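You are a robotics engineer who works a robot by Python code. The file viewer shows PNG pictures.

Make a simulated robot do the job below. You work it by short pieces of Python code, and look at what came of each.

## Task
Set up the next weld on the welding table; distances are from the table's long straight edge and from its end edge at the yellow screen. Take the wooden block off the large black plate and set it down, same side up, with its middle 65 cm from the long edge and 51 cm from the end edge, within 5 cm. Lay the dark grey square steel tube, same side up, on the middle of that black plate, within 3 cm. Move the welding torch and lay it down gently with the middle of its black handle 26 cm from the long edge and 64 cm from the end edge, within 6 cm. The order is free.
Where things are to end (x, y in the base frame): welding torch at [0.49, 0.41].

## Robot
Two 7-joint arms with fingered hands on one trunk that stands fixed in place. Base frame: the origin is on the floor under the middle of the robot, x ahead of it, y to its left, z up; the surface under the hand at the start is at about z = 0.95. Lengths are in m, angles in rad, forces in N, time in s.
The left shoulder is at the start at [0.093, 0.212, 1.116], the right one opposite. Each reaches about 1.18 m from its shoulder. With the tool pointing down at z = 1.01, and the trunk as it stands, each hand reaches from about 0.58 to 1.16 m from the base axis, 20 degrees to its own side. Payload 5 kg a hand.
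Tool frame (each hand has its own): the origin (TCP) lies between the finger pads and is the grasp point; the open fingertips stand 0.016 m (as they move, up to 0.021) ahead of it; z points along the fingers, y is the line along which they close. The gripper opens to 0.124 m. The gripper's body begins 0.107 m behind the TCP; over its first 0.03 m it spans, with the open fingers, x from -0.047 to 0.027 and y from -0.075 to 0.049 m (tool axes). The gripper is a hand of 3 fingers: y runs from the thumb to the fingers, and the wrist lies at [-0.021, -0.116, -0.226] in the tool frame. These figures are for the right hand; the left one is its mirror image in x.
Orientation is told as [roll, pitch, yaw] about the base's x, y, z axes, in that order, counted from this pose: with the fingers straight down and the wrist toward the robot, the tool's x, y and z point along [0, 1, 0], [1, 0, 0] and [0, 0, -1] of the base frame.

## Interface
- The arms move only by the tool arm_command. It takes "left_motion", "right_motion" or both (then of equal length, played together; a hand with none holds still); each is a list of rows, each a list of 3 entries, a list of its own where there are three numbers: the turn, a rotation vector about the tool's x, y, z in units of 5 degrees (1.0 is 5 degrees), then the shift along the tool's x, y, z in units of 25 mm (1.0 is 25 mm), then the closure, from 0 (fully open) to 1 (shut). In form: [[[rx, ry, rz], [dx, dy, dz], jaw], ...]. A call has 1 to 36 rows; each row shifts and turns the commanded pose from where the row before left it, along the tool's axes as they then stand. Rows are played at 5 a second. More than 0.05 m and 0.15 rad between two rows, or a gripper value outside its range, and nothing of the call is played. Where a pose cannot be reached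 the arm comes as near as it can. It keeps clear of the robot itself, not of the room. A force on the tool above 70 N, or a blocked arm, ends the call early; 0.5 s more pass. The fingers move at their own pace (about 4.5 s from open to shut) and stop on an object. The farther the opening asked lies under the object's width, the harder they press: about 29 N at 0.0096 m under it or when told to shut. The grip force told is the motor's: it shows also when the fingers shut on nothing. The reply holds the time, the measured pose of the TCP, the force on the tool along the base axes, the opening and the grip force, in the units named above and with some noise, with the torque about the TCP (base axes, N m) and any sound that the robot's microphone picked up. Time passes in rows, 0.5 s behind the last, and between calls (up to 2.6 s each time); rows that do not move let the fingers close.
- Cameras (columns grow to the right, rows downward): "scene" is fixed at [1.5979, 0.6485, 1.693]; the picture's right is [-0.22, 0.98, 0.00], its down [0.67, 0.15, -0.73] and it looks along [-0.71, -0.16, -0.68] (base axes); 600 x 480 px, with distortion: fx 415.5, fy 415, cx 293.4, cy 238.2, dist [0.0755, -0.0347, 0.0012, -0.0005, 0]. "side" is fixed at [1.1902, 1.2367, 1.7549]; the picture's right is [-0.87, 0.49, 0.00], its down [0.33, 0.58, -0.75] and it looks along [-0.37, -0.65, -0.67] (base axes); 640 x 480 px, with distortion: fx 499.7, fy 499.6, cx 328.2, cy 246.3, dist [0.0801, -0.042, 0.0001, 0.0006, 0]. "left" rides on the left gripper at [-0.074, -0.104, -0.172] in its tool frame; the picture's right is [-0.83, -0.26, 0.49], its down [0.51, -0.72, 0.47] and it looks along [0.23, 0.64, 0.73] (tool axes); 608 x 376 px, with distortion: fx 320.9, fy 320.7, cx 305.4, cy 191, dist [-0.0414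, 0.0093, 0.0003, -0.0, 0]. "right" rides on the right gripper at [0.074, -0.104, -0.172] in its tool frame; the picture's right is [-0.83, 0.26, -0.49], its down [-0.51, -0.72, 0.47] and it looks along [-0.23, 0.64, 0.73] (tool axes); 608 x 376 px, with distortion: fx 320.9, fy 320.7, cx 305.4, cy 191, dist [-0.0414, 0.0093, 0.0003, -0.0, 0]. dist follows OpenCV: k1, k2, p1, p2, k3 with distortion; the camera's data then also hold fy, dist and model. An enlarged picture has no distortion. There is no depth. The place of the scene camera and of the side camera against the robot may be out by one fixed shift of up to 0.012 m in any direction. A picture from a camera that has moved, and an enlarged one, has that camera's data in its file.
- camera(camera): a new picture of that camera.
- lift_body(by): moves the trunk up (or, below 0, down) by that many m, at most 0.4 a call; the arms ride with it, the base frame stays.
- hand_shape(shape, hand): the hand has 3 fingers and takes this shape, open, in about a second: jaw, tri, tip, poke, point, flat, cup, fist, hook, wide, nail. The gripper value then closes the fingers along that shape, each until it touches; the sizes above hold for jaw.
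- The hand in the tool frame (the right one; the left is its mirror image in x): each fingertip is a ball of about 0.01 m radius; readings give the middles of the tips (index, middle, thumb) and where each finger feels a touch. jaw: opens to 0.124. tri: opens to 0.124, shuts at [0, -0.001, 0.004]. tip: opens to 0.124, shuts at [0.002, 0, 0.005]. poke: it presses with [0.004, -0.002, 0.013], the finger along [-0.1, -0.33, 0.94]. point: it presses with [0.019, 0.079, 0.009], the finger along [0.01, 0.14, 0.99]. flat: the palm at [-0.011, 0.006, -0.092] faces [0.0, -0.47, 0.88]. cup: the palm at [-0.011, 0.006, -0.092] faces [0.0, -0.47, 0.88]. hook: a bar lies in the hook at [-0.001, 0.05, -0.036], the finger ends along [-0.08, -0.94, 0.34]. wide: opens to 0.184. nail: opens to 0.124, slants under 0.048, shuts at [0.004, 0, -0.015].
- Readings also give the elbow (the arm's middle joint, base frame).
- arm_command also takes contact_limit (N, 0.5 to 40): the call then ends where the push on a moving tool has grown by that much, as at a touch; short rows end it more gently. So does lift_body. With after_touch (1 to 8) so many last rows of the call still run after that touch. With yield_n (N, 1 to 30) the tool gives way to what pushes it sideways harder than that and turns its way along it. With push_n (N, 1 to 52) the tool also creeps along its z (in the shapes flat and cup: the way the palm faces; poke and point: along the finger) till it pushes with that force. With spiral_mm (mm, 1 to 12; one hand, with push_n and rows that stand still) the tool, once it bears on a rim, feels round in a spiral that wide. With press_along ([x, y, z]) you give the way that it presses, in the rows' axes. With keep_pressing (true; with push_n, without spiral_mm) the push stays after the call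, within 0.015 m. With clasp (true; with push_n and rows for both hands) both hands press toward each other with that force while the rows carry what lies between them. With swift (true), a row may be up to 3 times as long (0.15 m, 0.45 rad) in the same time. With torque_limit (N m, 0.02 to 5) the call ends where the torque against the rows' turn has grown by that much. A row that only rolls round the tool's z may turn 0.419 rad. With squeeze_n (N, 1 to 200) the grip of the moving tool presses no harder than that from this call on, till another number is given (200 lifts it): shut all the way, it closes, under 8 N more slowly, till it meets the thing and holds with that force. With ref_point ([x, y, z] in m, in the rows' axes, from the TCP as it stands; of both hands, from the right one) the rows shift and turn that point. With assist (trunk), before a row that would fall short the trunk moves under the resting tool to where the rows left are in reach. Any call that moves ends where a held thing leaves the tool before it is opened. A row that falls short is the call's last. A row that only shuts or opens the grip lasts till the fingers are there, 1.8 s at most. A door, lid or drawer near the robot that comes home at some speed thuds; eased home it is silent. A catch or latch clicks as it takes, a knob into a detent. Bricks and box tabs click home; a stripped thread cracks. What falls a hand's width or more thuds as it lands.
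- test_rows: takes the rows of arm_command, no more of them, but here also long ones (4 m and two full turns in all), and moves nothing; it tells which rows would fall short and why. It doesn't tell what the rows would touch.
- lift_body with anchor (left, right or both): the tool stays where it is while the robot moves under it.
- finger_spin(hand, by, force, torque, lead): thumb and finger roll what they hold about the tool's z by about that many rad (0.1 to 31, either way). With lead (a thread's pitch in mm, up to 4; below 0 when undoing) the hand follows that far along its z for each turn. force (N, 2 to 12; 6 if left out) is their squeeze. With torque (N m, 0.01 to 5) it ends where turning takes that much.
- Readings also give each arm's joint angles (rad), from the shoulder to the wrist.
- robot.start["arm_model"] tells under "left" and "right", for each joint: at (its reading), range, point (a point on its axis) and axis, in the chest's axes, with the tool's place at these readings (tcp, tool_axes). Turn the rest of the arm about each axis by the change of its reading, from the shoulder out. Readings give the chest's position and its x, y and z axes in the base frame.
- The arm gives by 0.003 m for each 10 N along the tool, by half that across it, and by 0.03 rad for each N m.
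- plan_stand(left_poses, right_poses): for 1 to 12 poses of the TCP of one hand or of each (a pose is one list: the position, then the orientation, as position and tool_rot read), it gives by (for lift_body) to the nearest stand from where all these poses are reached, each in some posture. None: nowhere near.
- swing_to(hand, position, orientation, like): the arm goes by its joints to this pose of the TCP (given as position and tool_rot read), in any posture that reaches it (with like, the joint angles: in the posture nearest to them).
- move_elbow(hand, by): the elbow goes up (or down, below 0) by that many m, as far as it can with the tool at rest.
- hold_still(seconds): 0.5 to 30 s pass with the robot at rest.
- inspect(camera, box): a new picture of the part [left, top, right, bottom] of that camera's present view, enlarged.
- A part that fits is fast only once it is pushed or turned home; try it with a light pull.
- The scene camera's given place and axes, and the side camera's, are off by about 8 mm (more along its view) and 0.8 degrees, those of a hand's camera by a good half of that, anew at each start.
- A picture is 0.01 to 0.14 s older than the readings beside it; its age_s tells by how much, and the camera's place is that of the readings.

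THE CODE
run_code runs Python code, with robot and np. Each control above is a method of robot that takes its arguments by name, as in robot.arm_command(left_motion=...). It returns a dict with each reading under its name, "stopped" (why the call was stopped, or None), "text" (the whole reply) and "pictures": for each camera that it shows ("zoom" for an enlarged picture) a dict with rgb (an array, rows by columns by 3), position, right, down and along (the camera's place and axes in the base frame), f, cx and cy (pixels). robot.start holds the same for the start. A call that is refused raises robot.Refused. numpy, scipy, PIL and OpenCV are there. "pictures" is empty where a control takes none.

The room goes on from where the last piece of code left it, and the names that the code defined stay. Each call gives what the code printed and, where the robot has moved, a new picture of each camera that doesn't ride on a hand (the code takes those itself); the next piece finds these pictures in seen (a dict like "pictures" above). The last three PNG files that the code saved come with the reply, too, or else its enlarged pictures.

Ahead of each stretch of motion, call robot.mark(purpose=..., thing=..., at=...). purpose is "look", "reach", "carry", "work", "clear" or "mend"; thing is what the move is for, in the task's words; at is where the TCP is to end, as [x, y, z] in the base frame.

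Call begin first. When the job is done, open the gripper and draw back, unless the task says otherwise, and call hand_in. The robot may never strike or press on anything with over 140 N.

Request:
begin()

```text
The code runs in /workdir/runs/start0.
time: 0.0
left_position: [0.4725, 0.6942, 1.2831]
left_tool_rot: [0.001, 0.0, 0.0]
left_contact_force: [0.9, -0.1, -0.4]
left_torque: [0.04, 0.0, 0.0]
left_opening: 0.1236
left_gripper_force: 0.0
left_shape: jaw
left_fingertips: [[-0.0087, 0.0706, 0.0038], [0.015, 0.0709, 0.005], [-0.0003, -0.0718, 0.0015]]
left_joint angles: [0.627, 1.555, 0.967, 1.609, 1.573, -1.915, 0.028]
left_elbow: [0.1143, 0.6917, 1.1384]
right_position: [0.7394, 0.0638, 1.2567]
right_tool_rot: [0.001, 0.0, 0.001]
right_contact_force: [0.2, -0.6, -0.4]
right_torque: [0.01, 0.01, 0.02]
right_opening: 0.1236
right_gripper_force: 0.0
right_shape: jaw
right_fingertips: [[0.0088, 0.0708, 0.0041], [-0.0161, 0.0728, 0.0052], [0.0003, -0.0721, 0.0028]]
right_joint angles: [2.34, 0.253, -0.96, 1.597, 1.066, -2.011, 1.082]
right_elbow: [0.5535, -0.3034, 1.2135]
trunk travel left (down, up): [-0.306, 0.258]
chest position: [0.0777, -0.0002, 1.1285]
chest axes: [[0.8222, 0.0, -0.5691], [0.0, 1.0, 0.0], [0.5691, 0.0, 0.8222]]
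at 0 s; pictures: scene, side
```

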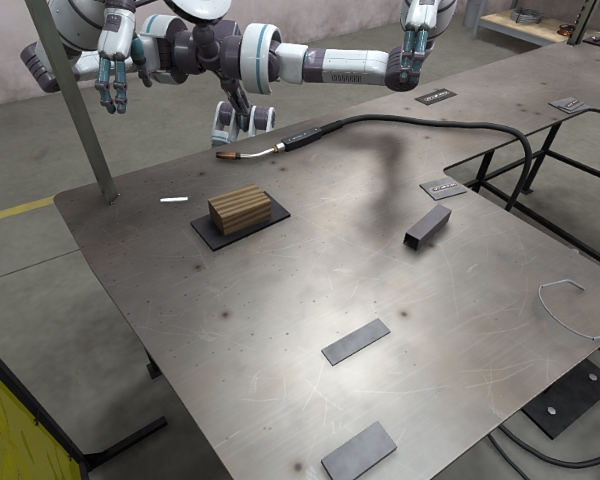

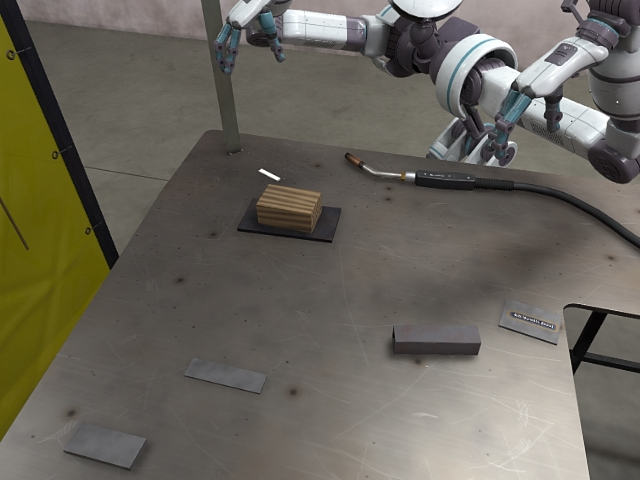

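```python
import pprint
s=robot.start
for k,v in s.items():
    if k=='pictures':
        for c,p in v.items():
            print(c,{kk:(vv if kk!='rgb' else vv.shape) for kk,vv in p.items()})
    elif k!='text': print(k,v)
from PIL import Image
for c in ['scene','side']:
    Image.fromarray(s['pictures'][c]['rgb']).resize((s['pictures'][c]['rgb'].shape[1]*2,960),Image.LANCZOS).save(f'{c}0.png')
```

```text
stopped None
time 0.0
left_position [0.4725, 0.6942, 1.2831]
left_tool_rot [0.001, 0.0, 0.0]
left_contact_force [0.9, -0.1, -0.4]
left_torque [0.04, 0.0, 0.0]
left_opening 0.1236
left_gripper_force 0.0
left_shape jaw
left_fingertips [[-0.0087, 0.0706, 0.0038], [0.015, 0.0709, 0.005], [-0.0003, -0.0718, 0.0015]]
left_joint angles [0.627, 1.555, 0.967, 1.609, 1.573, -1.915, 0.028]
left_elbow [0.1143, 0.6917, 1.1384]
right_position [0.7394, 0.0638, 1.2567]
right_tool_rot [0.001, 0.0, 0.001]
right_contact_force [0.2, -0.6, -0.4]
right_torque [0.01, 0.01, 0.02]
right_opening 0.1236
right_gripper_force 0.0
right_shape jaw
right_fingertips [[0.0088, 0.0708, 0.0041], [-0.0161, 0.0728, 0.0052], [0.0003, -0.0721, 0.0028]]
right_joint angles [2.34, 0.253, -0.96, 1.597, 1.066, -2.011, 1.082]
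right_elbow [0.5535, -0.3034, 1.2135]
trunk travel left (down, up) [-0.306, 0.258]
chest position [0.0777, -0.0002, 1.1285]
chest axes [[0.8222, 0.0, -0.5691], [0.0, 1.0, 0.0], [0.5691, 0.0, 0.8222]]
scene {'position': array([1.5979, 0.6485, 1.693 ]), 'right': array([-0.2182,  0.9759,  0.    ]), 'down': array([ 0.6678,  0.1493, -0.7292]), 'along': array([-0.7117, -0.1591, -0.6843]), 'f': 415.5, 'cx': 293.4, 'cy': 238.2, 'fy': 415.0, 'dist': array([ 0.0755, -0.0347,  0.0012, -0.0005,  0.    ]), 'model': 'radial', 'age_s': 0.075, 'rgb': (480, 600, 3)}
right {'position': array([0.6367, 0.1369, 1.4282]), 'right': array([ 0.2599, -0.8305,  0.4926]), 'down': array([-0.7227, -0.5057, -0.4711]), 'along': array([ 0.6404, -0.2336, -0.7317]), 'f': 320.9, 'cx': 305.4, 'cy': 191.0, 'fy': 320.7, 'dist': array([-0.0414,  0.0093,  0.0003, -0.    ,  0.    ]), 'model': 'radial', 'age_s': 0.027, 'rgb': (376, 608, 3)}
left {'position': array([0.3686, 0.6184, 1.454 ]), 'right': array([-0.2621, -0.829 , -0.494 ]), 'down': array([-0.7208,  0.5085, -0.4709]), 'along': array([ 0.6416,  0.2327, -0.7309]), 'f': 320.9, 'cx': 305.4, 'cy': 191.0, 'fy': 320.7, 'dist': array([-0.0414,  0.0093,  0.0003, -0.    ,  0.    ]), 'model': 'radial', 'age_s': 0.035, 'rgb': (376, 608, 3)}
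side {'position': array([1.1902, 1.2367, 1.7549]), 'right': array([-0.8698,  0.4935,  0.    ]), 'down': array([ 0.3287,  0.5793, -0.7459]), 'along': array([-0.3681, -0.6488, -0.666 ]), 'f': 499.7, 'cx': 328.2, 'cy': 246.3, 'fy': 499.6, 'dist': array([ 0.0801, -0.042 ,  0.0001,  0.0006,  0.    ]), 'model': 'radial', 'age_s': 0.033, 'rgb': (480, 640, 3)}
arm_model {'left': {'at': [0.62692, 1.55579, 0.96761, 1.60989, 1.57219, -1.91428, 0.02827], 'range': [[-1.15192, 2.96706], [-0.40143, 2.56563], [-2.56563, 2.56563], [0.03491, 2.51327], [-2.86234, 2.86234], [-2.00713, 2.00713], [-3.00197, 3.00197]], 'point': [[0.02, 0.1279, 0.0], [0.02, 0.2117, 0.0], [0.0213, 0.3552, -0.0018], [0.0234, 0.6905, 0.0301], [0.0202, 0.7226, 0.1723], [0.013, 0.7146, 0.4724], [0.0652, 0.7146, 0.4551]], 'axis': [[0.0, -1.0, 0.0], [0.8098, 0.0, 0.5867], [-0.0088, -0.9999, 0.0122], [0.9997, -0.0085, 0.0238], [0.024, 0.0268, -0.9994], [-0.0092, -0.9996, -0.027], [-0.9494, 0.0003, 0.3141]], 'slides': [False, False, False, False, False, False, False], 'tcp': [0.2366, 0.6932, 0.3528], 'tool_axes': [[0.0003, 1.0, 0.0002], [0.8222, -0.0004, 0.5692], [0.5692, 0.0, -0.8222]]}, 'right': {'at': [2.34066, 0.25395, -0.95976, 1.59733, 1.06709, -2.0101, 1.08245], 'range': [[-1.15192, 2.96706], [-0.40143, 2.56563], [-2.56563, 2.56563], [0.03491, 2.51327], [-2.86234, 2.86234], [-2.00713, 2.00713], [-3.00197, 3.00197]], 'point': [[0.02, -0.128, 0.0], [0.02, -0.2117, 0.0], [0.1197, -0.2478, 0.0967], [0.3435, -0.3034, 0.3422], [0.33, -0.1988, 0.4428], [0.249, 0.0412, 0.6041], [0.3012, 0.0412, 0.5868]], 'axis': [[0.0, -1.0, 0.0], [0.696, 0.0, -0.718], [0.695, -0.2512, 0.6737], [-0.6735, -0.5553, 0.4878], [-0.2699, 0.7992, 0.5371], [0.2775, -0.4695, 0.8382], [0.9493, -0.0002, -0.3144]], 'slides': [False, False, False, False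, False, False, False], 'tcp': [0.4725, 0.0625, 0.4845], 'tool_axes': [[0.0003, 1.0, 0.0004], [0.8224, -0.0005, 0.5689], [0.5689, 0.0001, -0.8224]]}}
at 0 s; pictures: scene0.png, side0.png
```

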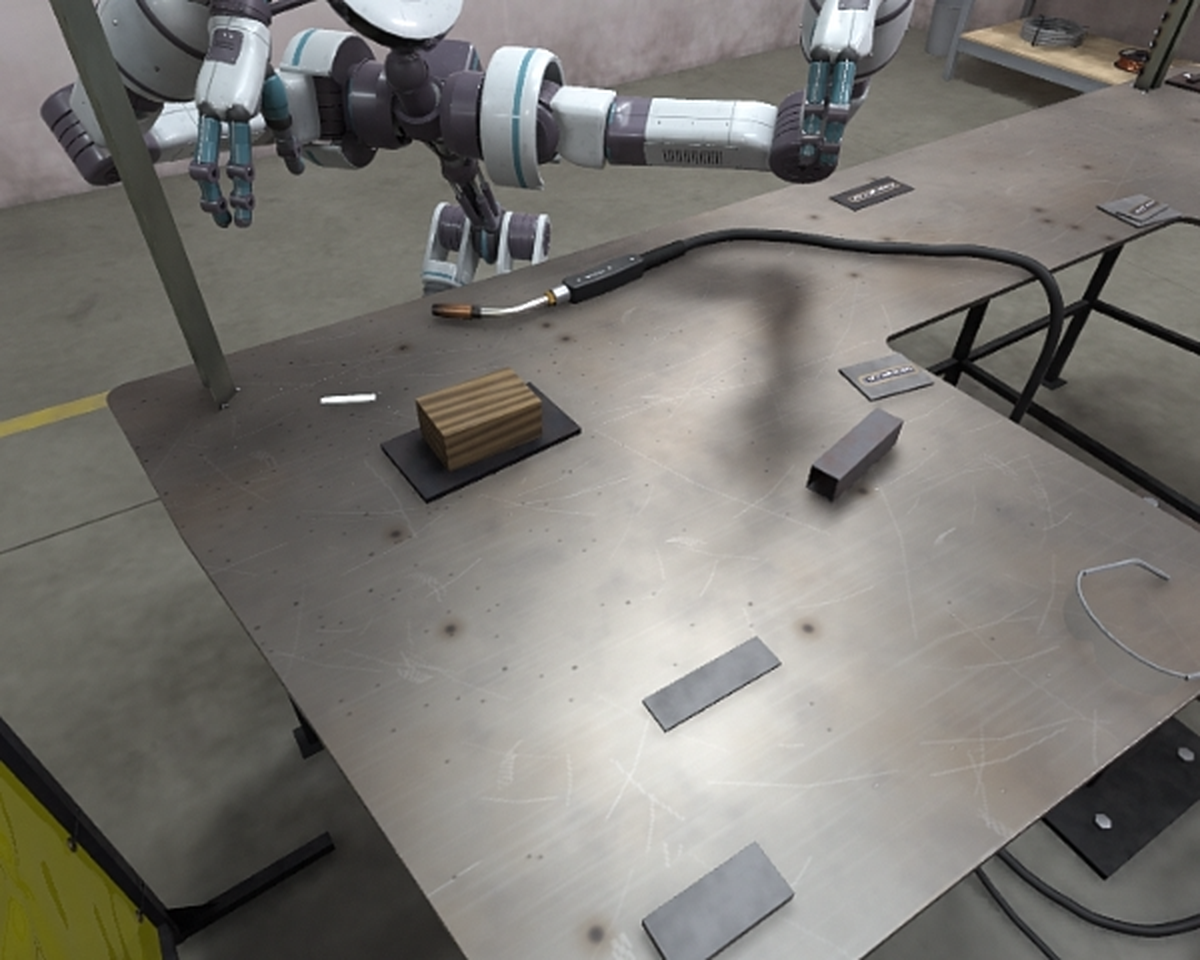

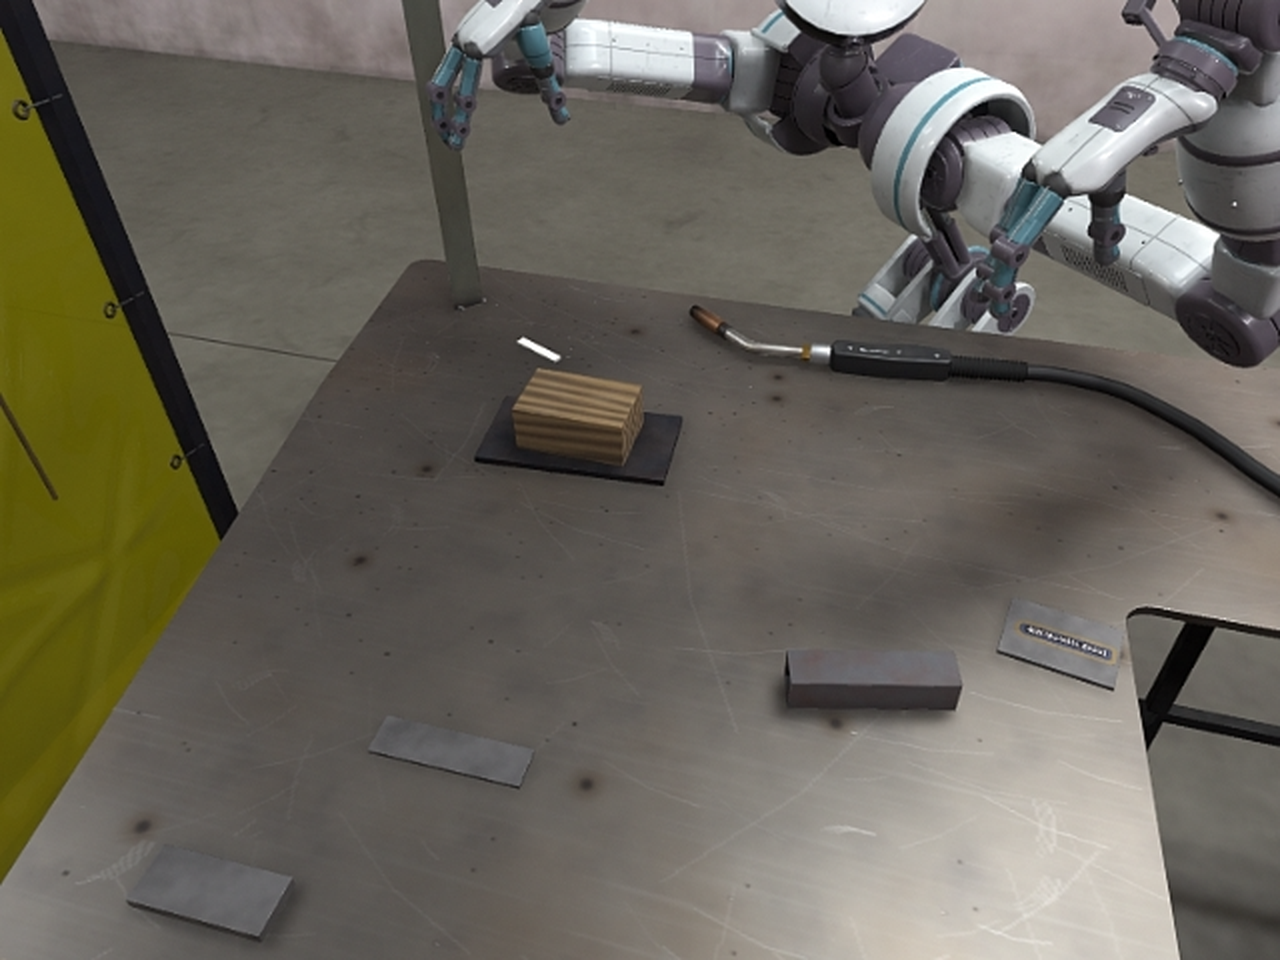

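```python
for c in ['left','right']:
    p=s['pictures'][c]['rgb']
    Image.fromarray(p).resize((p.shape[1]*2,p.shape[0]*2),Image.LANCZOS).save(f'{c}0.png')
```

```text
at 0 s; pictures: left0.png, right0.png
```

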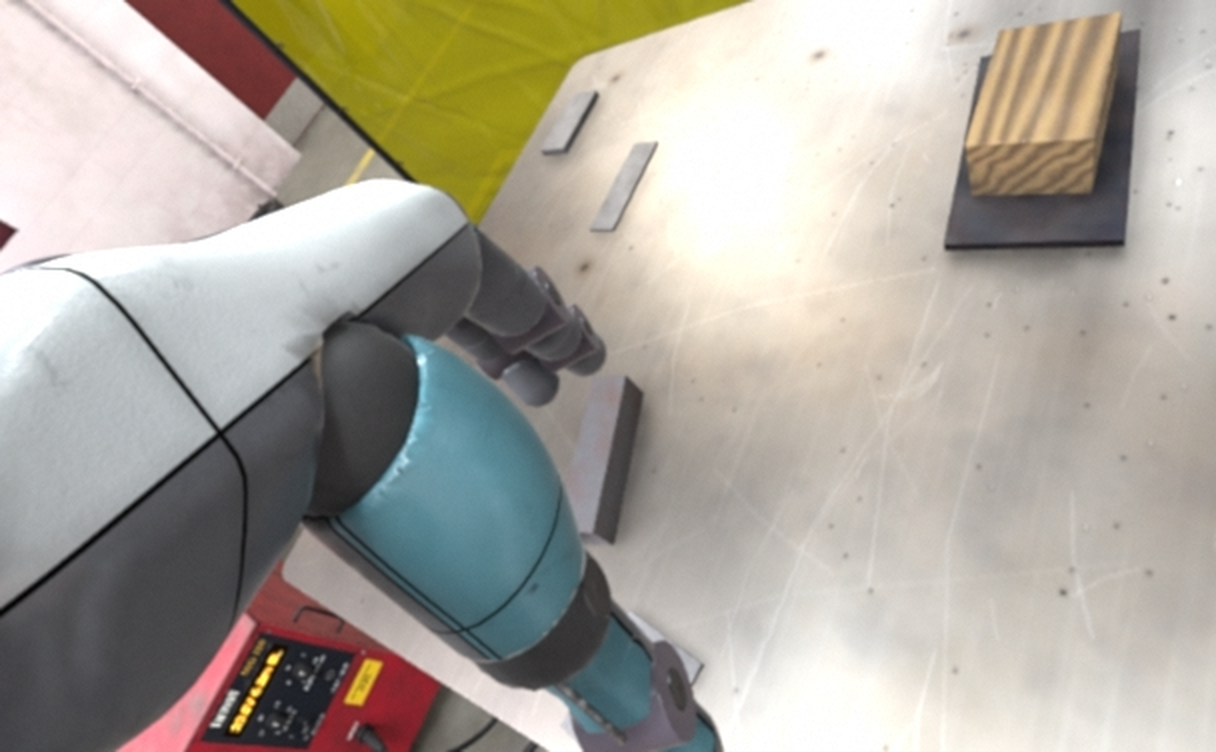

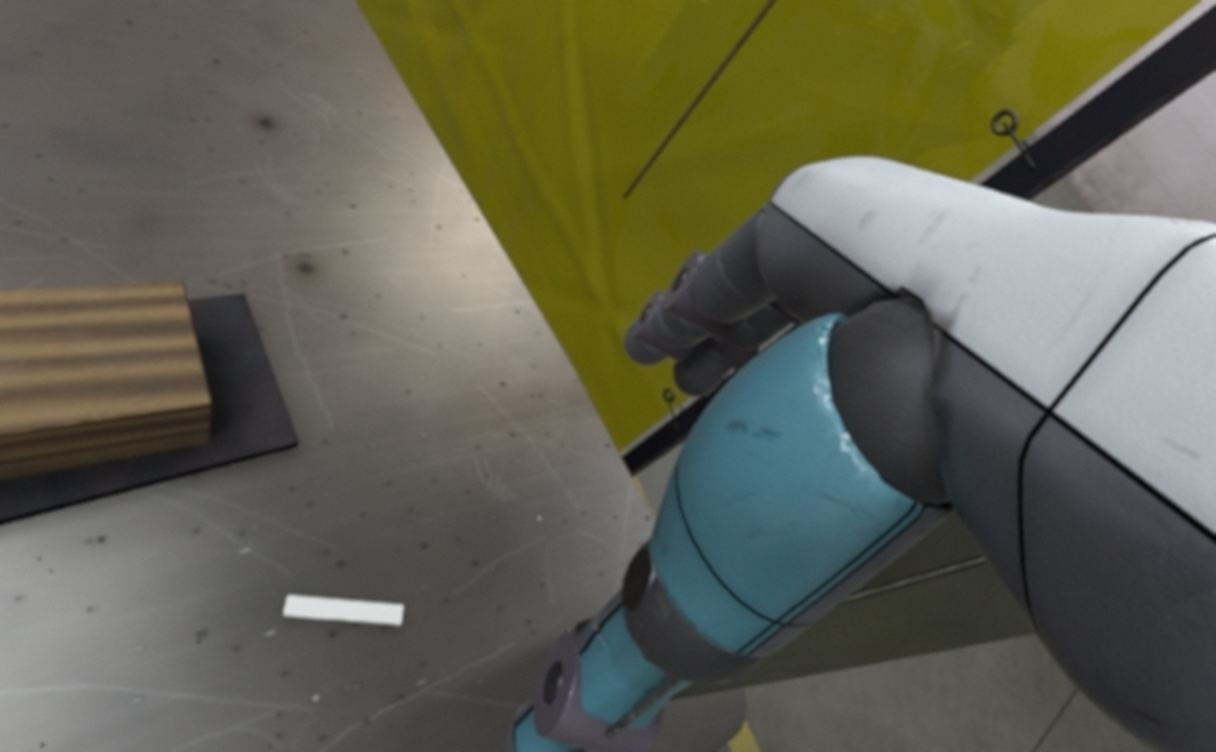

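```python
Z={}
def zoom(name,cam,box):
    r=robot.inspect(camera=cam,box=box)
    p=r['pictures']['zoom']; Z[name]=p
    Image.fromarray(p['rgb']).save(name+'.png')
    print(name,{kk:(vv if kk!='rgb' else vv.shape) for kk,vv in p.items()})
    return p
zoom('sc_block','scene',[180,160,300,270])
zoom('si_block','side',[225,160,355,260])
zoom('l_block','left',[450,0,590,140])
```

```text
sc_block {'position': array([1.5979, 0.6485, 1.693 ]), 'right': array([-0.2182,  0.9759,  0.    ]), 'down': array([ 0.6678,  0.1493, -0.7292]), 'along': array([-0.7117, -0.1591, -0.6843]), 'f': 1808.6, 'cx': 530.9, 'cy': 340.2, 'age_s': 0.075, 'rgb': (479, 600, 3)}
si_block {'position': array([1.1902, 1.2367, 1.7549]), 'right': array([-0.8698,  0.4935,  0.    ]), 'down': array([ 0.3287,  0.5793, -0.7459]), 'along': array([-0.3681, -0.6488, -0.666 ]), 'f': 2404.1, 'cx': 502.9, 'cy': 414.1, 'age_s': 0.033, 'rgb': (480, 640, 3)}
l_block {'position': array([0.3686, 0.6184, 1.454 ]), 'right': array([-0.2621, -0.829 , -0.494 ]), 'down': array([-0.7208,  0.5085, -0.4709]), 'along': array([ 0.6416,  0.2327, -0.7309]), 'f': 823.4, 'cx': -221.5, 'cy': 509.7, 'age_s': 0.035, 'rgb': (378, 608, 3)}
at 0 s; pictures: sc_block.png, si_block.png, l_block.png
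```

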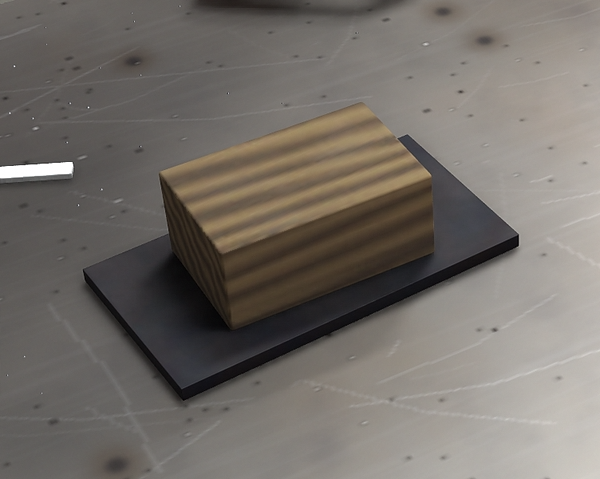

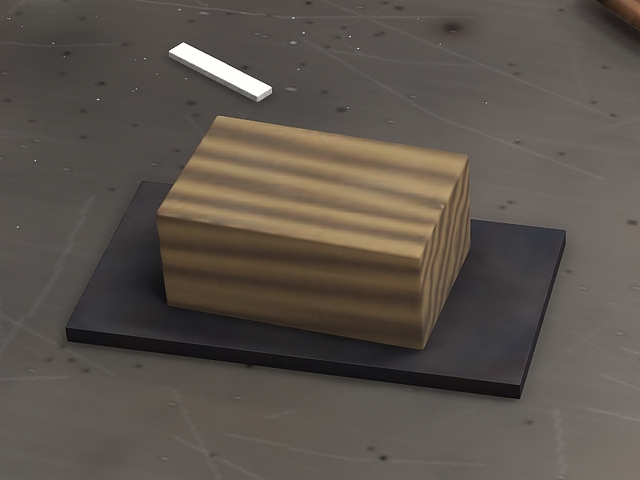

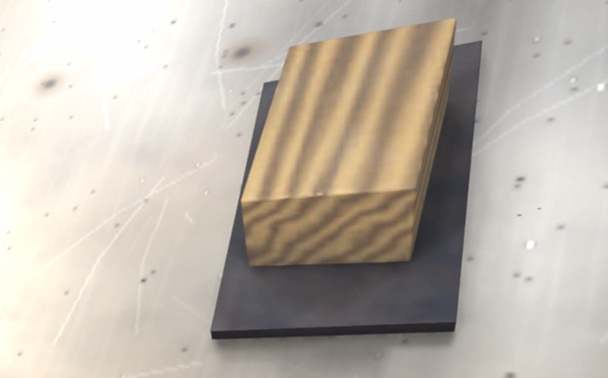

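```python
zoom('sc_tube','scene',[380,170,480,260])
zoom('si_tube','side',[380,295,500,385])
zoom('l_tube','left',[250,170,370,290])
```

```text
sc_tube {'position': array([1.5979, 0.6485, 1.693 ]), 'right': array([-0.2182,  0.9759,  0.    ]), 'down': array([ 0.6678,  0.1493, -0.7292]), 'along': array([-0.7117, -0.1591, -0.6843]), 'f': 2216.1, 'cx': -421.4, 'cy': 362.7, 'age_s': 0.075, 'rgb': (479, 600, 3)}
si_tube {'position': array([1.1902, 1.2367, 1.7549]), 'right': array([-0.8698,  0.4935,  0.    ]), 'down': array([ 0.3287,  0.5793, -0.7459]), 'along': array([-0.3681, -0.6488, -0.666 ]), 'f': 2677.7, 'cx': -273.5, 'cy': -258.5, 'age_s': 0.033, 'rgb': (480, 640, 3)}
l_tube {'position': array([0.3686, 0.6184, 1.454 ]), 'right': array([-0.2621, -0.829 , -0.494 ]), 'down': array([-0.7208,  0.5085, -0.4709]), 'along': array([ 0.6416,  0.2327, -0.7309]), 'f': 1003.9, 'cx': 289.4, 'cy': 65.9, 'age_s': 0.035, 'rgb': (378, 608, 3)}
at 0 s; pictures: sc_tube.png, si_tube.png, l_tube.png
```

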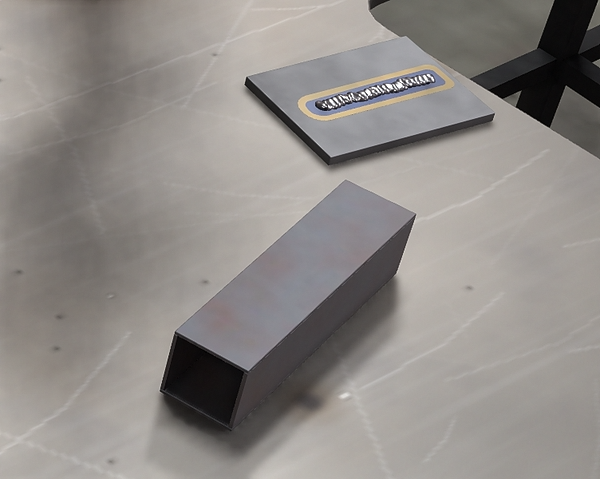

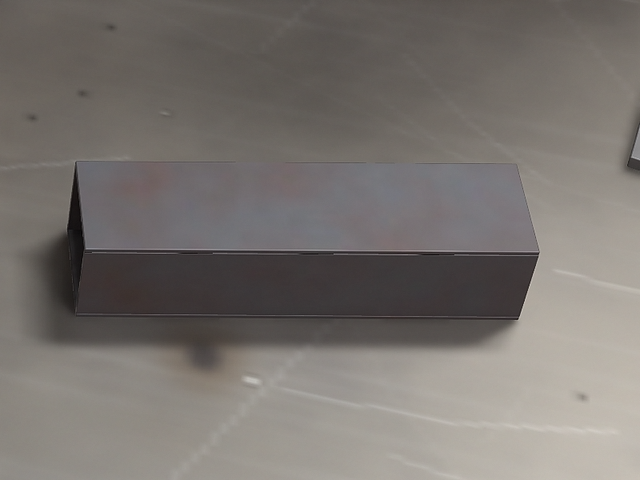

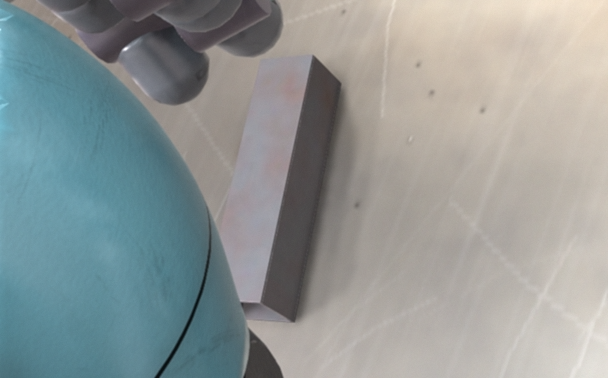

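```python
zoom('sc_torch','scene',[205,90,365,190])
zoom('si_torch','side',[335,125,535,235])
```

```text
sc_torch {'position': array([1.5979, 0.6485, 1.693 ]), 'right': array([-0.2182,  0.9759,  0.    ]), 'down': array([ 0.6678,  0.1493, -0.7292]), 'along': array([-0.7117, -0.1591, -0.6843]), 'f': 1563.5, 'cx': 331.0, 'cy': 606.8, 'age_s': 0.075, 'rgb': (479, 600, 3)}
si_torch {'position': array([1.1902, 1.2367, 1.7549]), 'right': array([-0.8698,  0.4935,  0.    ]), 'down': array([ 0.3287,  0.5793, -0.7459]), 'along': array([-0.3681, -0.6488, -0.666 ]), 'f': 1619.8, 'cx': -21.9, 'cy': 453.8, 'age_s': 0.033, 'rgb': (480, 640, 3)}
at 0 s; pictures: sc_torch.png, si_torch.png
```

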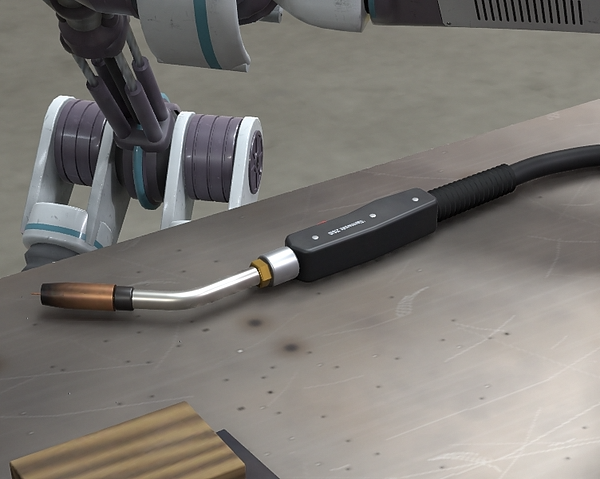

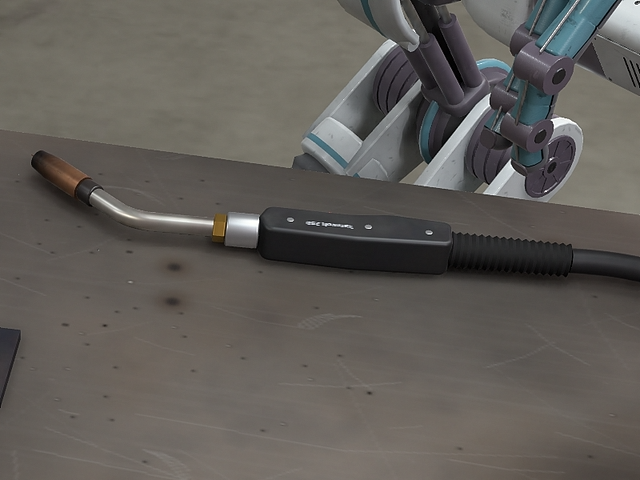

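```python
zoom('sc_handle','scene',[272,115,342,165])
zoom('si_handle','side',[400,155,490,205])
```

```text
sc_handle {'position': array([1.5979, 0.6485, 1.693 ]), 'right': array([-0.2182,  0.9759,  0.    ]), 'down': array([ 0.6678,  0.1493, -0.7292]), 'along': array([-0.7117, -0.1591, -0.6843]), 'f': 3568.8, 'cx': 183.2, 'cy': 1080.2, 'age_s': 0.075, 'rgb': (479, 600, 3)}
si_handle {'position': array([1.1902, 1.2367, 1.7549]), 'right': array([-0.8698,  0.4935,  0.    ]), 'down': array([ 0.3287,  0.5793, -0.7459]), 'along': array([-0.3681, -0.6488, -0.666 ]), 'f': 3596.2, 'cx': -514.3, 'cy': 714.5, 'age_s': 0.033, 'rgb': (480, 640, 3)}
at 0 s; pictures: sc_handle.png, si_handle.png
```

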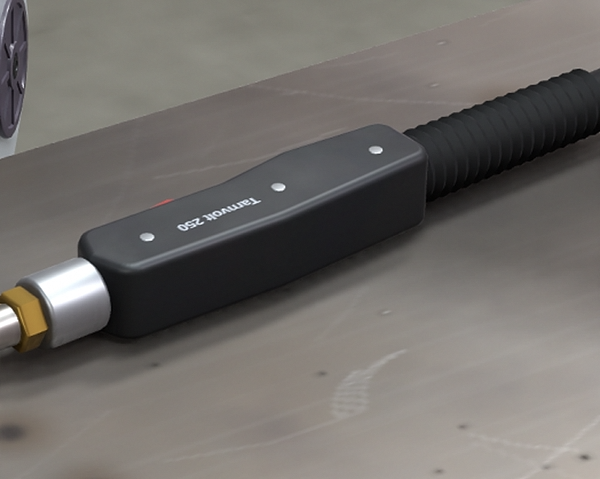

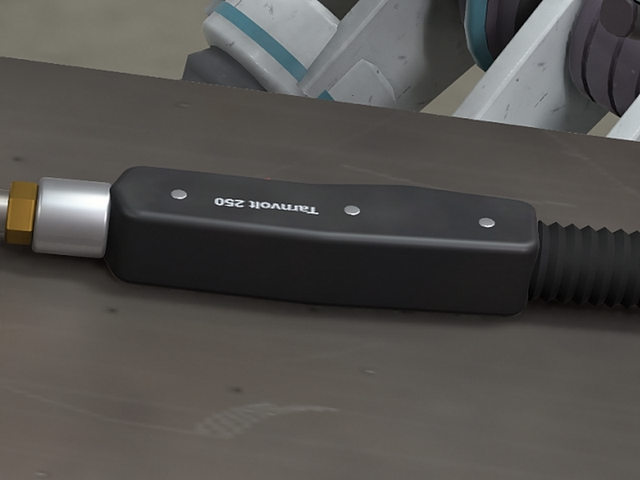

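```python
import cv2
from scipy.spatial.transform import Rotation as Rot
from scipy.optimize import least_squares
for c in ['scene','side','left','right']: Z[c+'0']=s['pictures'][c]
def norm_xy(p,uv):
    K=np.array([[p['f'],0,p['cx']],[0,p.get('fy',p['f']),p['cy']],[0,0,1.]])
    d=np.array(p.get('dist',np.zeros(5)),float)
    return cv2.undistortPoints(np.array([[uv]],float),K,d)[0,0]
def Rcam(p):
    R=np.array([p['right'],p['down'],p['along']]).T
    u,_,vt=np.linalg.svd(R); return u@vt
def ray(p,uv):
    x=norm_xy(p,uv); d=Rcam(p)@np.array([x[0],x[1],1]); return np.array(p['position']),d/np.linalg.norm(d)
def tri(rs):
    A=np.zeros((3,3));b=np.zeros(3)
    for o,d in rs:
        M=np.eye(3)-np.outer(d,d);A+=M;b+=M@o
    X=np.linalg.solve(A,b)
    return X,[np.linalg.norm(np.cross(X-o,d)) for o,d in rs]
h=lambda u,v:((u+.5)/2-.5,(v+.5)/2-.5)
obs={
'bA':[('sc_block',(160,173)),('si_block',(218,116)),('l_block',(456,18)),('right0',h(210,403))],
'bB':[('sc_block',(361,102)),('si_block',(469,156)),('l_block',(416,190))],
'bC':[('sc_block',(432,176)),('si_block',(421,259)),('l_block',(241,201))],
'bD':[('sc_block',(221,254)),('si_block',(157,214)),('l_block',(289,46)),('right0',h(183,282))],
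'bCb':[('sc_block',(434,252)),('si_block',(423,349)),('l_block',(249,266))],
'bDb':[('sc_block',(232,330)),('si_block',(167,304))],
'pA':[('sc_block',(83,269)),('si_block',(141,181)),('l_block',(482,41)),('right0',h(298,443))],
'pB':[('sc_block',(408,134)),('si_block',(566,230)),('l_block',(456,323))],
'pC':[('sc_block',(519,234)),('si_block',(521,386)),('l_block',(211,332))],
'pD':[('sc_block',(182,389)),('si_block',(66,327)),('l_block',(263,82)),('right0',h(245,294))],
'pCb':[('sc_block',(519,246)),('si_block',(520,398)),('l_block',(212,339))],
'tA':[('sc_tube',(176,332)),('si_tube',(76,161)),('l_tube',(313,55))],
'tB':[('sc_tube',(346,180)),('si_tube',(517,164)),('l_tube',(261,303))],
'tC':[('sc_tube',(416,214)),('si_tube',(539,252))],
'tD':[('sc_tube',(247,371)),('si_tube',(85,250)),('l_tube',(261,59))],
'tDb':[('sc_tube',(231,430)),('si_tube',(75,316))],
'tCb':[('sc_tube',(396,273)),('si_tube',(518,319))],
'tAb':[('sc_tube',(161,391)),('si_tube',(67,229)),('l_tube',(341,84))],
's1':[('sc_handle',(147,236.5)),('si_handle',(178.5,194))],
's2':[('sc_handle',(278,187)),('si_handle',(352,210))],
's3':[('sc_handle',(376,150)),('si_handle',(487,222.5))],
'tip':[('sc_torch',(40,294)),('si_torch',(36,157))],
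'spot1':[('scene0',h(450,629)),('side0',h(359,561)),('right0',h(265,122)),('left0',h(819,55))],
'spot2':[('scene0',h(395,534)),('side0',h(427,469)),('right0',h(305,268)),('left0',h(964,34))],
'spot3':[('scene0',h(808,628)),('side0',h(587,784)),('left0',h(584,267))],
'spot4':[('scene0',h(596,934)),('side0',h(143,826)),('left0',h(616,77))],
'spot5':[('sc_torch',(254,323)),('si_torch',(175,267))],
'spot6':[('sc_torch',(291,348)),('si_torch',(173,301))],
'f1':[('scene0',h(643,701)),('side0',h(388,716)),('left0',h(657,142))],
'f2':[('scene0',h(757,637)),('side0',h(534,749)),('left0',h(613,230))],
'f3':[('scene0',h(780,662)),('side0',h(520,785)),('left0',h(591,230))],
'f4':[('scene0',h(665,730)),('side0',h(369,750)),('left0',h(635,143))],
'w1':[('sc_tube',(246,76)),('side0',h(1014,599))],
'w2':[('sc_tube',(330,157)),('side0',h(997,651))],
'w3':[('sc_tube',(495,113)),('side0',h(1114,686))],
}
X0={}
for k,o in obs.items():
    X,e=tri([ray(Z[n],uv) for n,uv in o]); X0[k]=X
    print(k,X.round(4),np.round(e,4))
```

```text
bA [0.8033 0.2415 1.0231] [0.0023 0.0035 0.0041 0.0057]
bB [0.7023 0.3373 1.02  ] [0.0027 0.0022 0.0017]
bC [0.7651 0.4002 1.0198] [0.0031 0.0027 0.0029]
bD [0.8664 0.3034 1.023 ] [0.0022 0.0045 0.0038 0.0061]
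bCb [0.7652 0.3993 0.9599] [0.0035 0.0031 0.0024]
bDb [0.8615 0.3    0.9578] [0.0017 0.0017]
pA [0.8334 0.1942 0.9618] [0.0012 0.003  0.0041 0.0057]
pB [0.65   0.35   0.9597] [0.0036 0.0026 0.0022]
pC [0.7346 0.4466 0.958 ] [0.0033 0.003  0.0028]
pD [0.9187 0.2911 0.9619] [0.0019 0.0048 0.004  0.0067]
pCb [0.7353 0.4465 0.9494] [0.004  0.0034 0.0029]
tA [0.7741 0.7531 0.9863] [0.0051 0.0054 0.0038]
tB [0.6367 0.8346 0.9866] [0.0057 0.0067 0.0044]
tC [0.6526 0.8701 0.9832] [0.0056 0.0056]
tD [0.7944 0.7868 0.9861] [0.0045 0.0055 0.0038]
tDb [0.7904 0.7878 0.9431] [0.0042 0.0042]
tCb [0.652  0.87   0.9432] [0.0056 0.0056]
tAb [0.774  0.7533 0.947 ] [0.0047 0.0052 0.0035]
s1 [0.3915 0.3632 0.9855] [0.0042 0.0042]
s2 [0.3416 0.405  0.9854] [0.0047 0.0047]
s3 [0.3037 0.4375 0.9858] [0.0051 0.0051]
tip [0.5123 0.148  0.97  ] [0.003 0.003]
spot1 [1.0943 0.3856 0.9529] [0.0025 0.0048 0.0083 0.0057]
spot2 [0.975  0.2728 0.9529] [0.0022 0.0046 0.0071 0.0045]
spot3 [1.0001 0.7629 0.9466] [0.0036 0.0049 0.0032]
spot4 [1.3507 0.6017 0.9448] [0.0018 0.0041 0.0032]
spot5 [0.4829 0.3299 0.9485] [0.0036 0.0036]
spot6 [0.5129 0.37   0.9487] [0.004 0.004]
f1 [1.1322 0.603  0.9491] [0.0027 0.0036 0.0022]
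f2 [1.0269 0.7085 0.9496] [0.0037 0.0042 0.0023]
f3 [1.0533 0.735  0.9487] [0.0033 0.0044 0.0028]
f4 [1.1595 0.6295 0.9492] [0.0024 0.0042 0.0033]
w1 [0.5014 0.7928 0.9491] [0.0046 0.0046]
w2 [0.5689 0.8374 0.9499] [0.005 0.005]
w3 [0.5067 0.9271 0.9522] [0.0077 0.0077]
at 0 s; pictures: none, as the robot has not moved
```

```python
R0=np.array([[0,1,0],[1,0,0],[0,0,-1.]]).T
def Rtool(rpy): return Rot.from_euler('xyz',rpy).as_matrix()@R0
def proj(p,X):
    X=np.atleast_2d(X).astype(float)
    Xc=(X-np.array(p['position']))@Rcam(p)
    K=np.array([[p['f'],0,p['cx']],[0,p.get('fy',p['f']),p['cy']],[0,0,1.]])
    d=np.array(p.get('dist',np.zeros(5)),float)
    return cv2.projectPoints(Xc,np.zeros(3),np.zeros(3),K,d)[0][:,0]
def tips(r,hand):
    return np.array(r[hand+'_position'])+np.array(r[hand+'_fingertips'])@Rtool(r[hand+'_tool_rot']).T
zoom('sc_rh','scene',[85,50,165,125]);zoom('si_rh','side',[205,10,300,85]);zoom('sc_lh','scene',[380,40,445,100]);zoom('si_lh','side',[475,95,575,175])
ims=[]
for n,hd in [('sc_rh','right'),('si_rh','right'),('sc_lh','left'),('si_lh','left')]:
    im=Z[n]['rgb'].copy()
    T=tips(s,hd)
    for X,uv in zip(T,proj(Z[n],T)):
        rr=0.01*Z[n]['f']/((X-Z[n]['position'])@Z[n]['along'])
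        cv2.circle(im,tuple(int(round(a)) for a in uv),int(rr),(255,0,0),1); print(n,uv.round(1),round(rr,1))
    c=np.zeros((480,640,3),np.uint8);c[:im.shape[0],:im.shape[1]]=im;ims.append(c)
import os
for n in ['sc_rh','si_rh','sc_lh','si_lh']: os.remove(n+'.png')
Image.fromarray(np.vstack([np.hstack(ims[:2]),np.hstack(ims[2:])])).save('tips.png')
```

```text
sc_rh {'position': array([1.5979, 0.6485, 1.693 ]), 'right': array([-0.2182,  0.9759,  0.    ]), 'down': array([ 0.6678,  0.1493, -0.7292]), 'along': array([-0.7117, -0.1591, -0.6843]), 'f': 2690.5, 'cx': 1369.1, 'cy': 1199.0, 'age_s': 0.075, 'rgb': (479, 600, 3)}
si_rh {'position': array([1.1902, 1.2367, 1.7549]), 'right': array([-0.8698,  0.4935,  0.    ]), 'down': array([ 0.3287,  0.5793, -0.7459]), 'along': array([-0.3681, -0.6488, -0.666 ]), 'f': 3275.4, 'cx': 810.5, 'cy': 1525.3, 'age_s': 0.033, 'rgb': (480, 640, 3)}
sc_lh {'position': array([1.5979, 0.6485, 1.693 ]), 'right': array([-0.2182,  0.9759,  0.    ]), 'down': array([ 0.6678,  0.1493, -0.7292]), 'along': array([-0.7117, -0.1591, -0.6843]), 'f': 3376.8, 'cx': -654.0, 'cy': 1588.1, 'age_s': 0.075, 'rgb': (479, 600, 3)}
si_lh {'position': array([1.1902, 1.2367, 1.7549]), 'right': array([-0.8698,  0.4935,  0.    ]), 'down': array([ 0.3287,  0.5793, -0.7459]), 'along': array([-0.3681, -0.6488, -0.666 ]), 'f': 3024.7, 'cx': -851.7, 'cy': 904.1, 'age_s': 0.033, 'rgb': (480, 640, 3)}
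sc_rh [268.4 378.3] 28.2
sc_rh [202.7 376.8] 28.1
sc_rh [432.9 208.9] 25.5
si_rh [160.8 394.5] 26.6
si_rh [132.3 375.2] 26.3
si_rh [495.2 310.1] 25.5
sc_lh [220.7 283.3] 32.9
sc_lh [299.4 294.4] 33.0
sc_lh [262.  110.9] 30.0
si_lh [112.2 316.7] 33.1
si_lh [166.5 356.6] 33.7
si_lh [470.6 206.7] 31.6
at 0 s; pictures: tips.png
```

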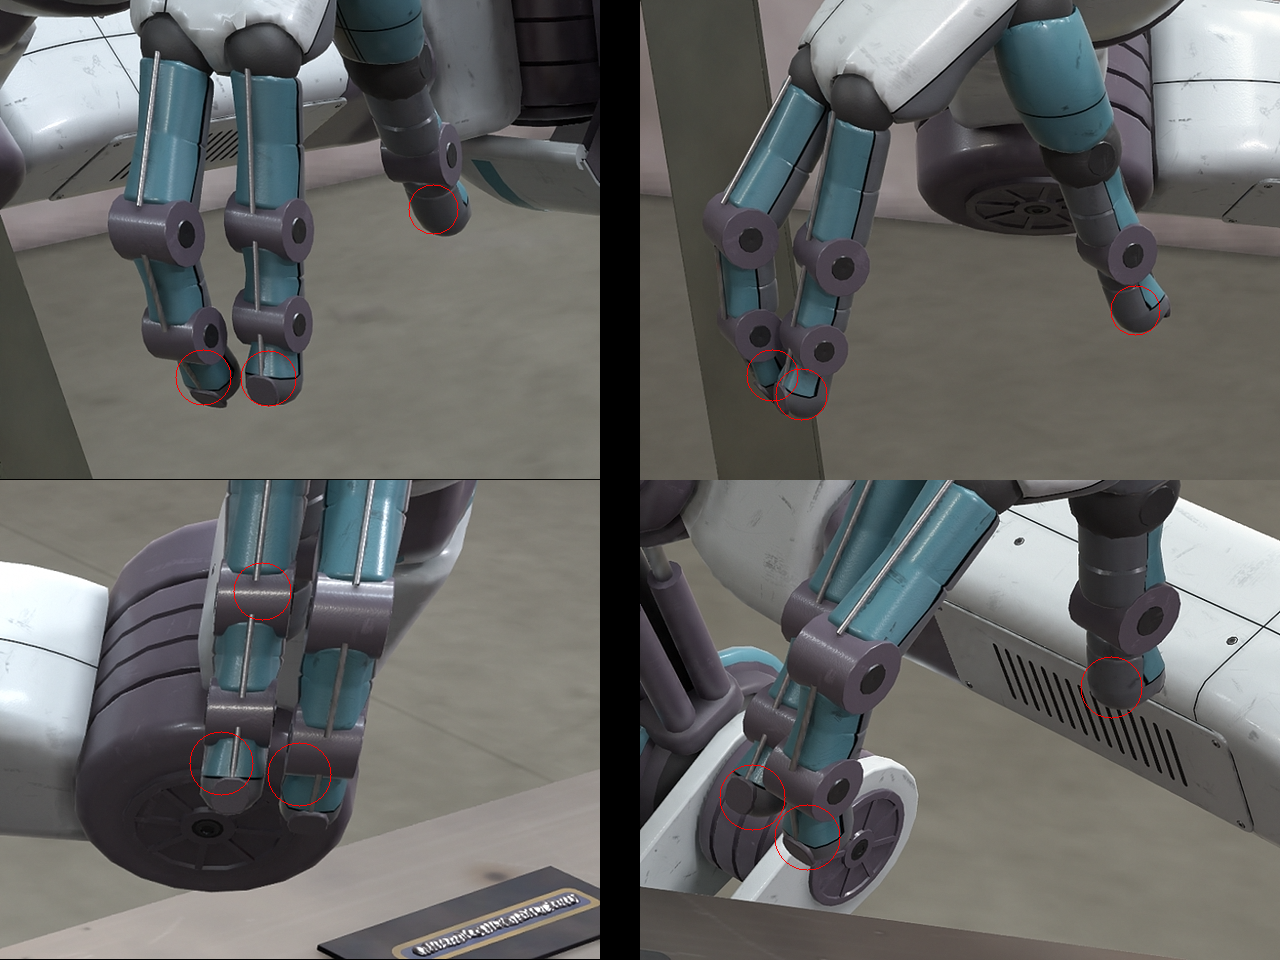

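```python
TR=tips(s,'right');TL=tips(s,'left')
ctrl=[('sc_rh',(275,378),TR[0]),('sc_rh',(212,379),TR[1]),('sc_rh',(440,211),TR[2]),('si_rh',(163,391),TR[0]),('si_rh',(496,308),TR[2]),
('sc_lh',(232,301),TL[0]),('sc_lh',(311,315),TL[1]),('si_lh',(120,307),TL[0]),('si_lh',(172,350),TL[1]),('si_lh',(476,200),TL[2])]
def camof(n):
    if n.startswith('sc'):return 0
    if n.startswith('si'):return 1
    if n.startswith('l'):return 2
    return 3
def corr(p,c):  # c in camera axes
    q=dict(p);R=Rcam(p)
    q['position']=np.array(p['position'])+R@c[:3]
    R=R@Rot.from_rotvec(c[3:]).as_matrix()
    q['right'],q['down'],q['along']=R.T
    return q
keys=list(obs)
basef=[415,500,321,321]
def nres(n,uvn,X,C):
    p=Z[n];c=C[camof(n)];R=Rcam(p);o=np.array(p['position'])+R@c[:3];R=R@Rot.from_rotvec(c[3:]).as_matrix()
    Xc=(X-o)@R
    return Xc[:2]/Xc[2]-uvn
def run_ba():
    global keys,C,XB,zt
    keys=list(obs)
    on={k:[(n,norm_xy(Z[n],uv)) for n,uv in obs[k]] for k in keys}
    cn=[(n,norm_xy(Z[n],uv),X) for n,uv,X in ctrl]
    def res(v):
        C=v[:24].reshape(4,6);zt=v[24];X=dict(zip(keys,v[25:].reshape(-1,3)))
        r=[]
        for k in keys:
            for n,u in on[k]:
                sg=(0.7 if n.endswith('0') else 0.35)/basef[camof(n)]
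                r+=list(nres(n,u,X[k],C)/sg)
            if k.startswith('spot') or k in('pCb','tDb','tCb','tAb'): r.append((X[k][2]-zt)/0.0007)
        for g in (['bA','bB','bC','bD'],['pA','pB','pC','pD','bCb','bDb'],['tA','tB','tC','tD'],['f1','f2','f3','f4']):
            m=np.mean([X[k][2] for k in g]); r+=[(X[k][2]-m)/0.0007 for k in g]
        for n,u,Xk in cn: r+=list(nres(n,u,Xk,C)/0.0015)
        for i in range(4):
            f=1 if i<2 else 0.6
            r+=list(C[i,:3]/(0.007*f if i<2 else 0.003))+list(C[i,3:]/(0.009*f))
        return np.array(r)
    v0=np.r_[np.zeros(24),0.95,np.concatenate([tri([ray(Z[n],uv) for n,uv in obs[k]])[0] for k in keys])]
    sol=least_squares(res,v0,loss='soft_l1',x_scale=0.01)
    C=sol.x[:24].reshape(4,6);zt=sol.x[24];XB=dict(zip(keys,sol.x[25:].reshape(-1,3)))
    print('rms',np.sqrt(np.mean(sol.fun**2)),'zt',zt);print(C.round(4))
run_ba()
for k in keys: print(k,XB[k].round(4))
def cam(n): return corr(Z[n],C[camof(n)])
def onz(n,uv,z):
    o,d=ray(cam(n),uv);return o+d*(z-o[2])/d[2]
print('long edge')
for n,uv in [('sc_torch',(0,279)),('sc_torch',(300,187)),('sc_torch',(599,98)),('si_torch',(0,130)),('si_torch',(639,214)),('side0',h(520,272)),('scene0',h(260,343))]: print(onz(n,uv,zt).round(4))
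print('end edge')
for n,uv in [('scene0',h(160,498)),('scene0',h(466,958)),('side0',h(335,367)),('side0',h(0,886)),('right0',h(357,0)),('right0',h(620,453))]: print(onz(n,uv,zt).round(4))
print('post',onz('scene0',h(224,405),zt),onz('side0',h(468,305),zt))
```

```text
rms 0.3861890932750664 zt 0.9505109693703454
[[ 0.0043  0.0003  0.001   0.0039 -0.0035 -0.0094]
 [-0.0033 -0.0002  0.0005 -0.0011  0.0003  0.0045]
 [-0.0029  0.002  -0.003  -0.0006 -0.0019  0.0006]
 [-0.0013  0.0039 -0.0004 -0.0081 -0.0029 -0.004 ]]
bA [0.8012 0.2401 1.0213]
bB [0.7029 0.338  1.0208]
bC [0.7661 0.4009 1.0211]
bD [0.8646 0.3026 1.0212]
bCb [0.766  0.4002 0.9607]
bDb [0.8635 0.3014 0.9605]
pA [0.8313 0.1931 0.9598]
pB [0.6503 0.3502 0.9601]
pC [0.7351 0.4476 0.9597]
pD [0.9167 0.2907 0.96  ]
pCb [0.7359 0.4474 0.9507]
tA [0.7741 0.7541 0.9895]
tB [0.6362 0.8349 0.9896]
tC [0.6563 0.8689 0.9895]
tD [0.7944 0.7879 0.9894]
tDb [0.7945 0.788  0.9506]
tCb [0.6562 0.869  0.9505]
tAb [0.774  0.7543 0.9504]
s1 [0.3907 0.3604 0.9855]
s2 [0.3402 0.4017 0.9852]
s3 [0.3017 0.434  0.9854]
tip [0.5119 0.1453 0.9694]
spot1 [1.0926 0.386  0.9506]
spot2 [0.9732 0.2726 0.9505]
spot3 [1.0001 0.7646 0.9506]
spot4 [1.3496 0.6058 0.9505]
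spot5 [0.4844 0.3289 0.9504]
spot6 [0.5142 0.3689 0.9505]
f1 [1.1324 0.6057 0.9534]
f2 [1.0271 0.7105 0.9535]
f3 [1.0534 0.7371 0.9534]
f4 [1.1594 0.6324 0.9534]
w1 [0.5042 0.7911 0.9543]
w2 [0.5723 0.836  0.9558]
w3 [0.51   0.9253 0.9573]
long edge
[0.4688 0.0884 0.9505]
[0.2404 0.3088 0.9505]
[-0.0258  0.5728  0.9505]
[0.4998 0.0596 0.9505]
[0.0805 0.4691 0.9505]
[ 0.6757 -0.1147  0.9505]
[ 0.6394 -0.09    0.9505]
end edge
[ 0.981  -0.0356  0.9505]
[1.3896 0.5088 0.9505]
[1.0069e+00 3.0000e-04 9.5050e-01]
[1.4579 0.604  0.9505]
[1.3378 0.4331 0.9505]
[ 0.9726 -0.0479  0.9505]
post [ 0.79307563 -0.06032813  0.95051097] [ 0.78495452 -0.06247706  0.95051097]
at 0 s; pictures: none, as the robot has not moved
```

```python
def fitline(P):
    P=np.array(P)[:,:2];m=P.mean(0);d=np.linalg.svd(P-m)[2][0];n=np.array([-d[1],d[0]])
    if n@(np.array([0.8,0.5])-m)<0:n=-n
    return n,n@m,((P-m)@n).round(4)
LE=[onz(n,uv,zt) for n,uv in [('sc_torch',(0,279)),('sc_torch',(300,187)),('sc_torch',(599,98)),('si_torch',(0,130)),('si_torch',(639,214)),('side0',h(520,272)),('scene0',h(260,343))]]
EE=[onz(n,uv,zt) for n,uv in [('scene0',h(160,498)),('scene0',h(466,958)),('side0',h(335,367)),('side0',h(0,886)),('right0',h(357,0)),('right0',h(620,453))]]
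n1,c1,e1=fitline(LE);n2,c2,e2=fitline(EE);print(n1,c1,e1,n2,c2,e2)
def tab2base(a,b): return np.linalg.solve(np.array([n1,n2]),[c1+a,c2+b])
def base2tab(p): return (n1@p[:2]-c1,n2@p[:2]-c2)
print('block target',tab2base(.65,.51),'torch',tab2base(.26,.64),base2tab(np.array([.49,.41])))
def ortho(p,z,x0,x1,y0,y1,res):
    xs=np.arange(x1,x0,-res);ys=np.arange(y1,y0,-res)
    G=np.stack(list(np.meshgrid(xs,ys,indexing='ij'))+[np.full((len(xs),len(ys)),z)],-1)
    uv=proj(p,G.reshape(-1,3)).reshape(len(xs),len(ys),2).astype(np.float32)
    return cv2.remap(p['rgb'],uv[...,0],uv[...,1],cv2.INTER_CUBIC)
im=ortho(cam('scene0'),zt+0.012,-0.2,1.3,-0.3,1.5,0.0015)
px=lambda p:(int((1.5-p[1])/.0015),int((1.3-p[0])/.0015))
for p in [tab2base(.65,.51),tab2base(.26,.64),(.49,.41)]: cv2.circle(im,px(p),5,(255,0,0),2)
for x in np.arange(-0.2,1.31,.2): cv2.line(im,px((x,-.3)),px((x,1.5)),(0,160,255),1);cv2.putText(im,f'{x:.1f}',px((x,1.49)),0,.5,(255,255,0))
for y in np.arange(-0.2,1.5,.2): cv2.line(im,px((-.2,y)),px((1.3,y)),(0,160,255),1);cv2.putText(im,f'{y:.1f}',px((1.27,y)),0,.5,(255,255,0))
Image.fromarray(im).save('ortho.png')
for a in [('si_block',(168,52)),('si_block',(184,42)),('si_block',(272,88)),('si_block',(257,97))]: print('chalk',onz(*a,zt+0.005))
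print(robot.plan_stand(left_poses=[[0.784,0.32,0.99,0,0,0.78],[0.844,0.632,0.98,0,0,0.78],[0.715,0.811,0.97,0,0,1.04]])['text'])
print(robot.plan_stand(left_poses=[[0.325,0.415,0.97,0,0,0.88],[0.48,0.43,0.97,0,0,0.88]])['text'])
print(robot.plan_stand(right_poses=[[0.325,0.415,0.97,0,0,0.88],[0.48,0.43,0.97,0,0,0.88]])['text'])
```

```text
[0.70190206 0.71227347] 0.39025414189512964 [ 0.0017 -0.0015 -0.0004  0.003   0.0004  0.0024 -0.0055] [-0.79991699  0.60011066] -0.8063788159914618 [ 0.0003  0.0002  0.0011  0.0026 -0.0039 -0.0004]
block target [0.84297522 0.62976949] torch [0.51336293 0.40703979] (np.float64(0.24570999094806267), np.float64(0.6604648599231763))
chalk [0.7641296  0.0749811  0.95551097]
chalk [0.75134696 0.06980741 0.95551097]
chalk [0.72666123 0.14071792 0.95551097]
chalk [0.73830532 0.14473749 0.95551097]
by: 0.0
by: -0.3
by: 0.0
at 0 s; pictures: scene, side, ortho.png
```

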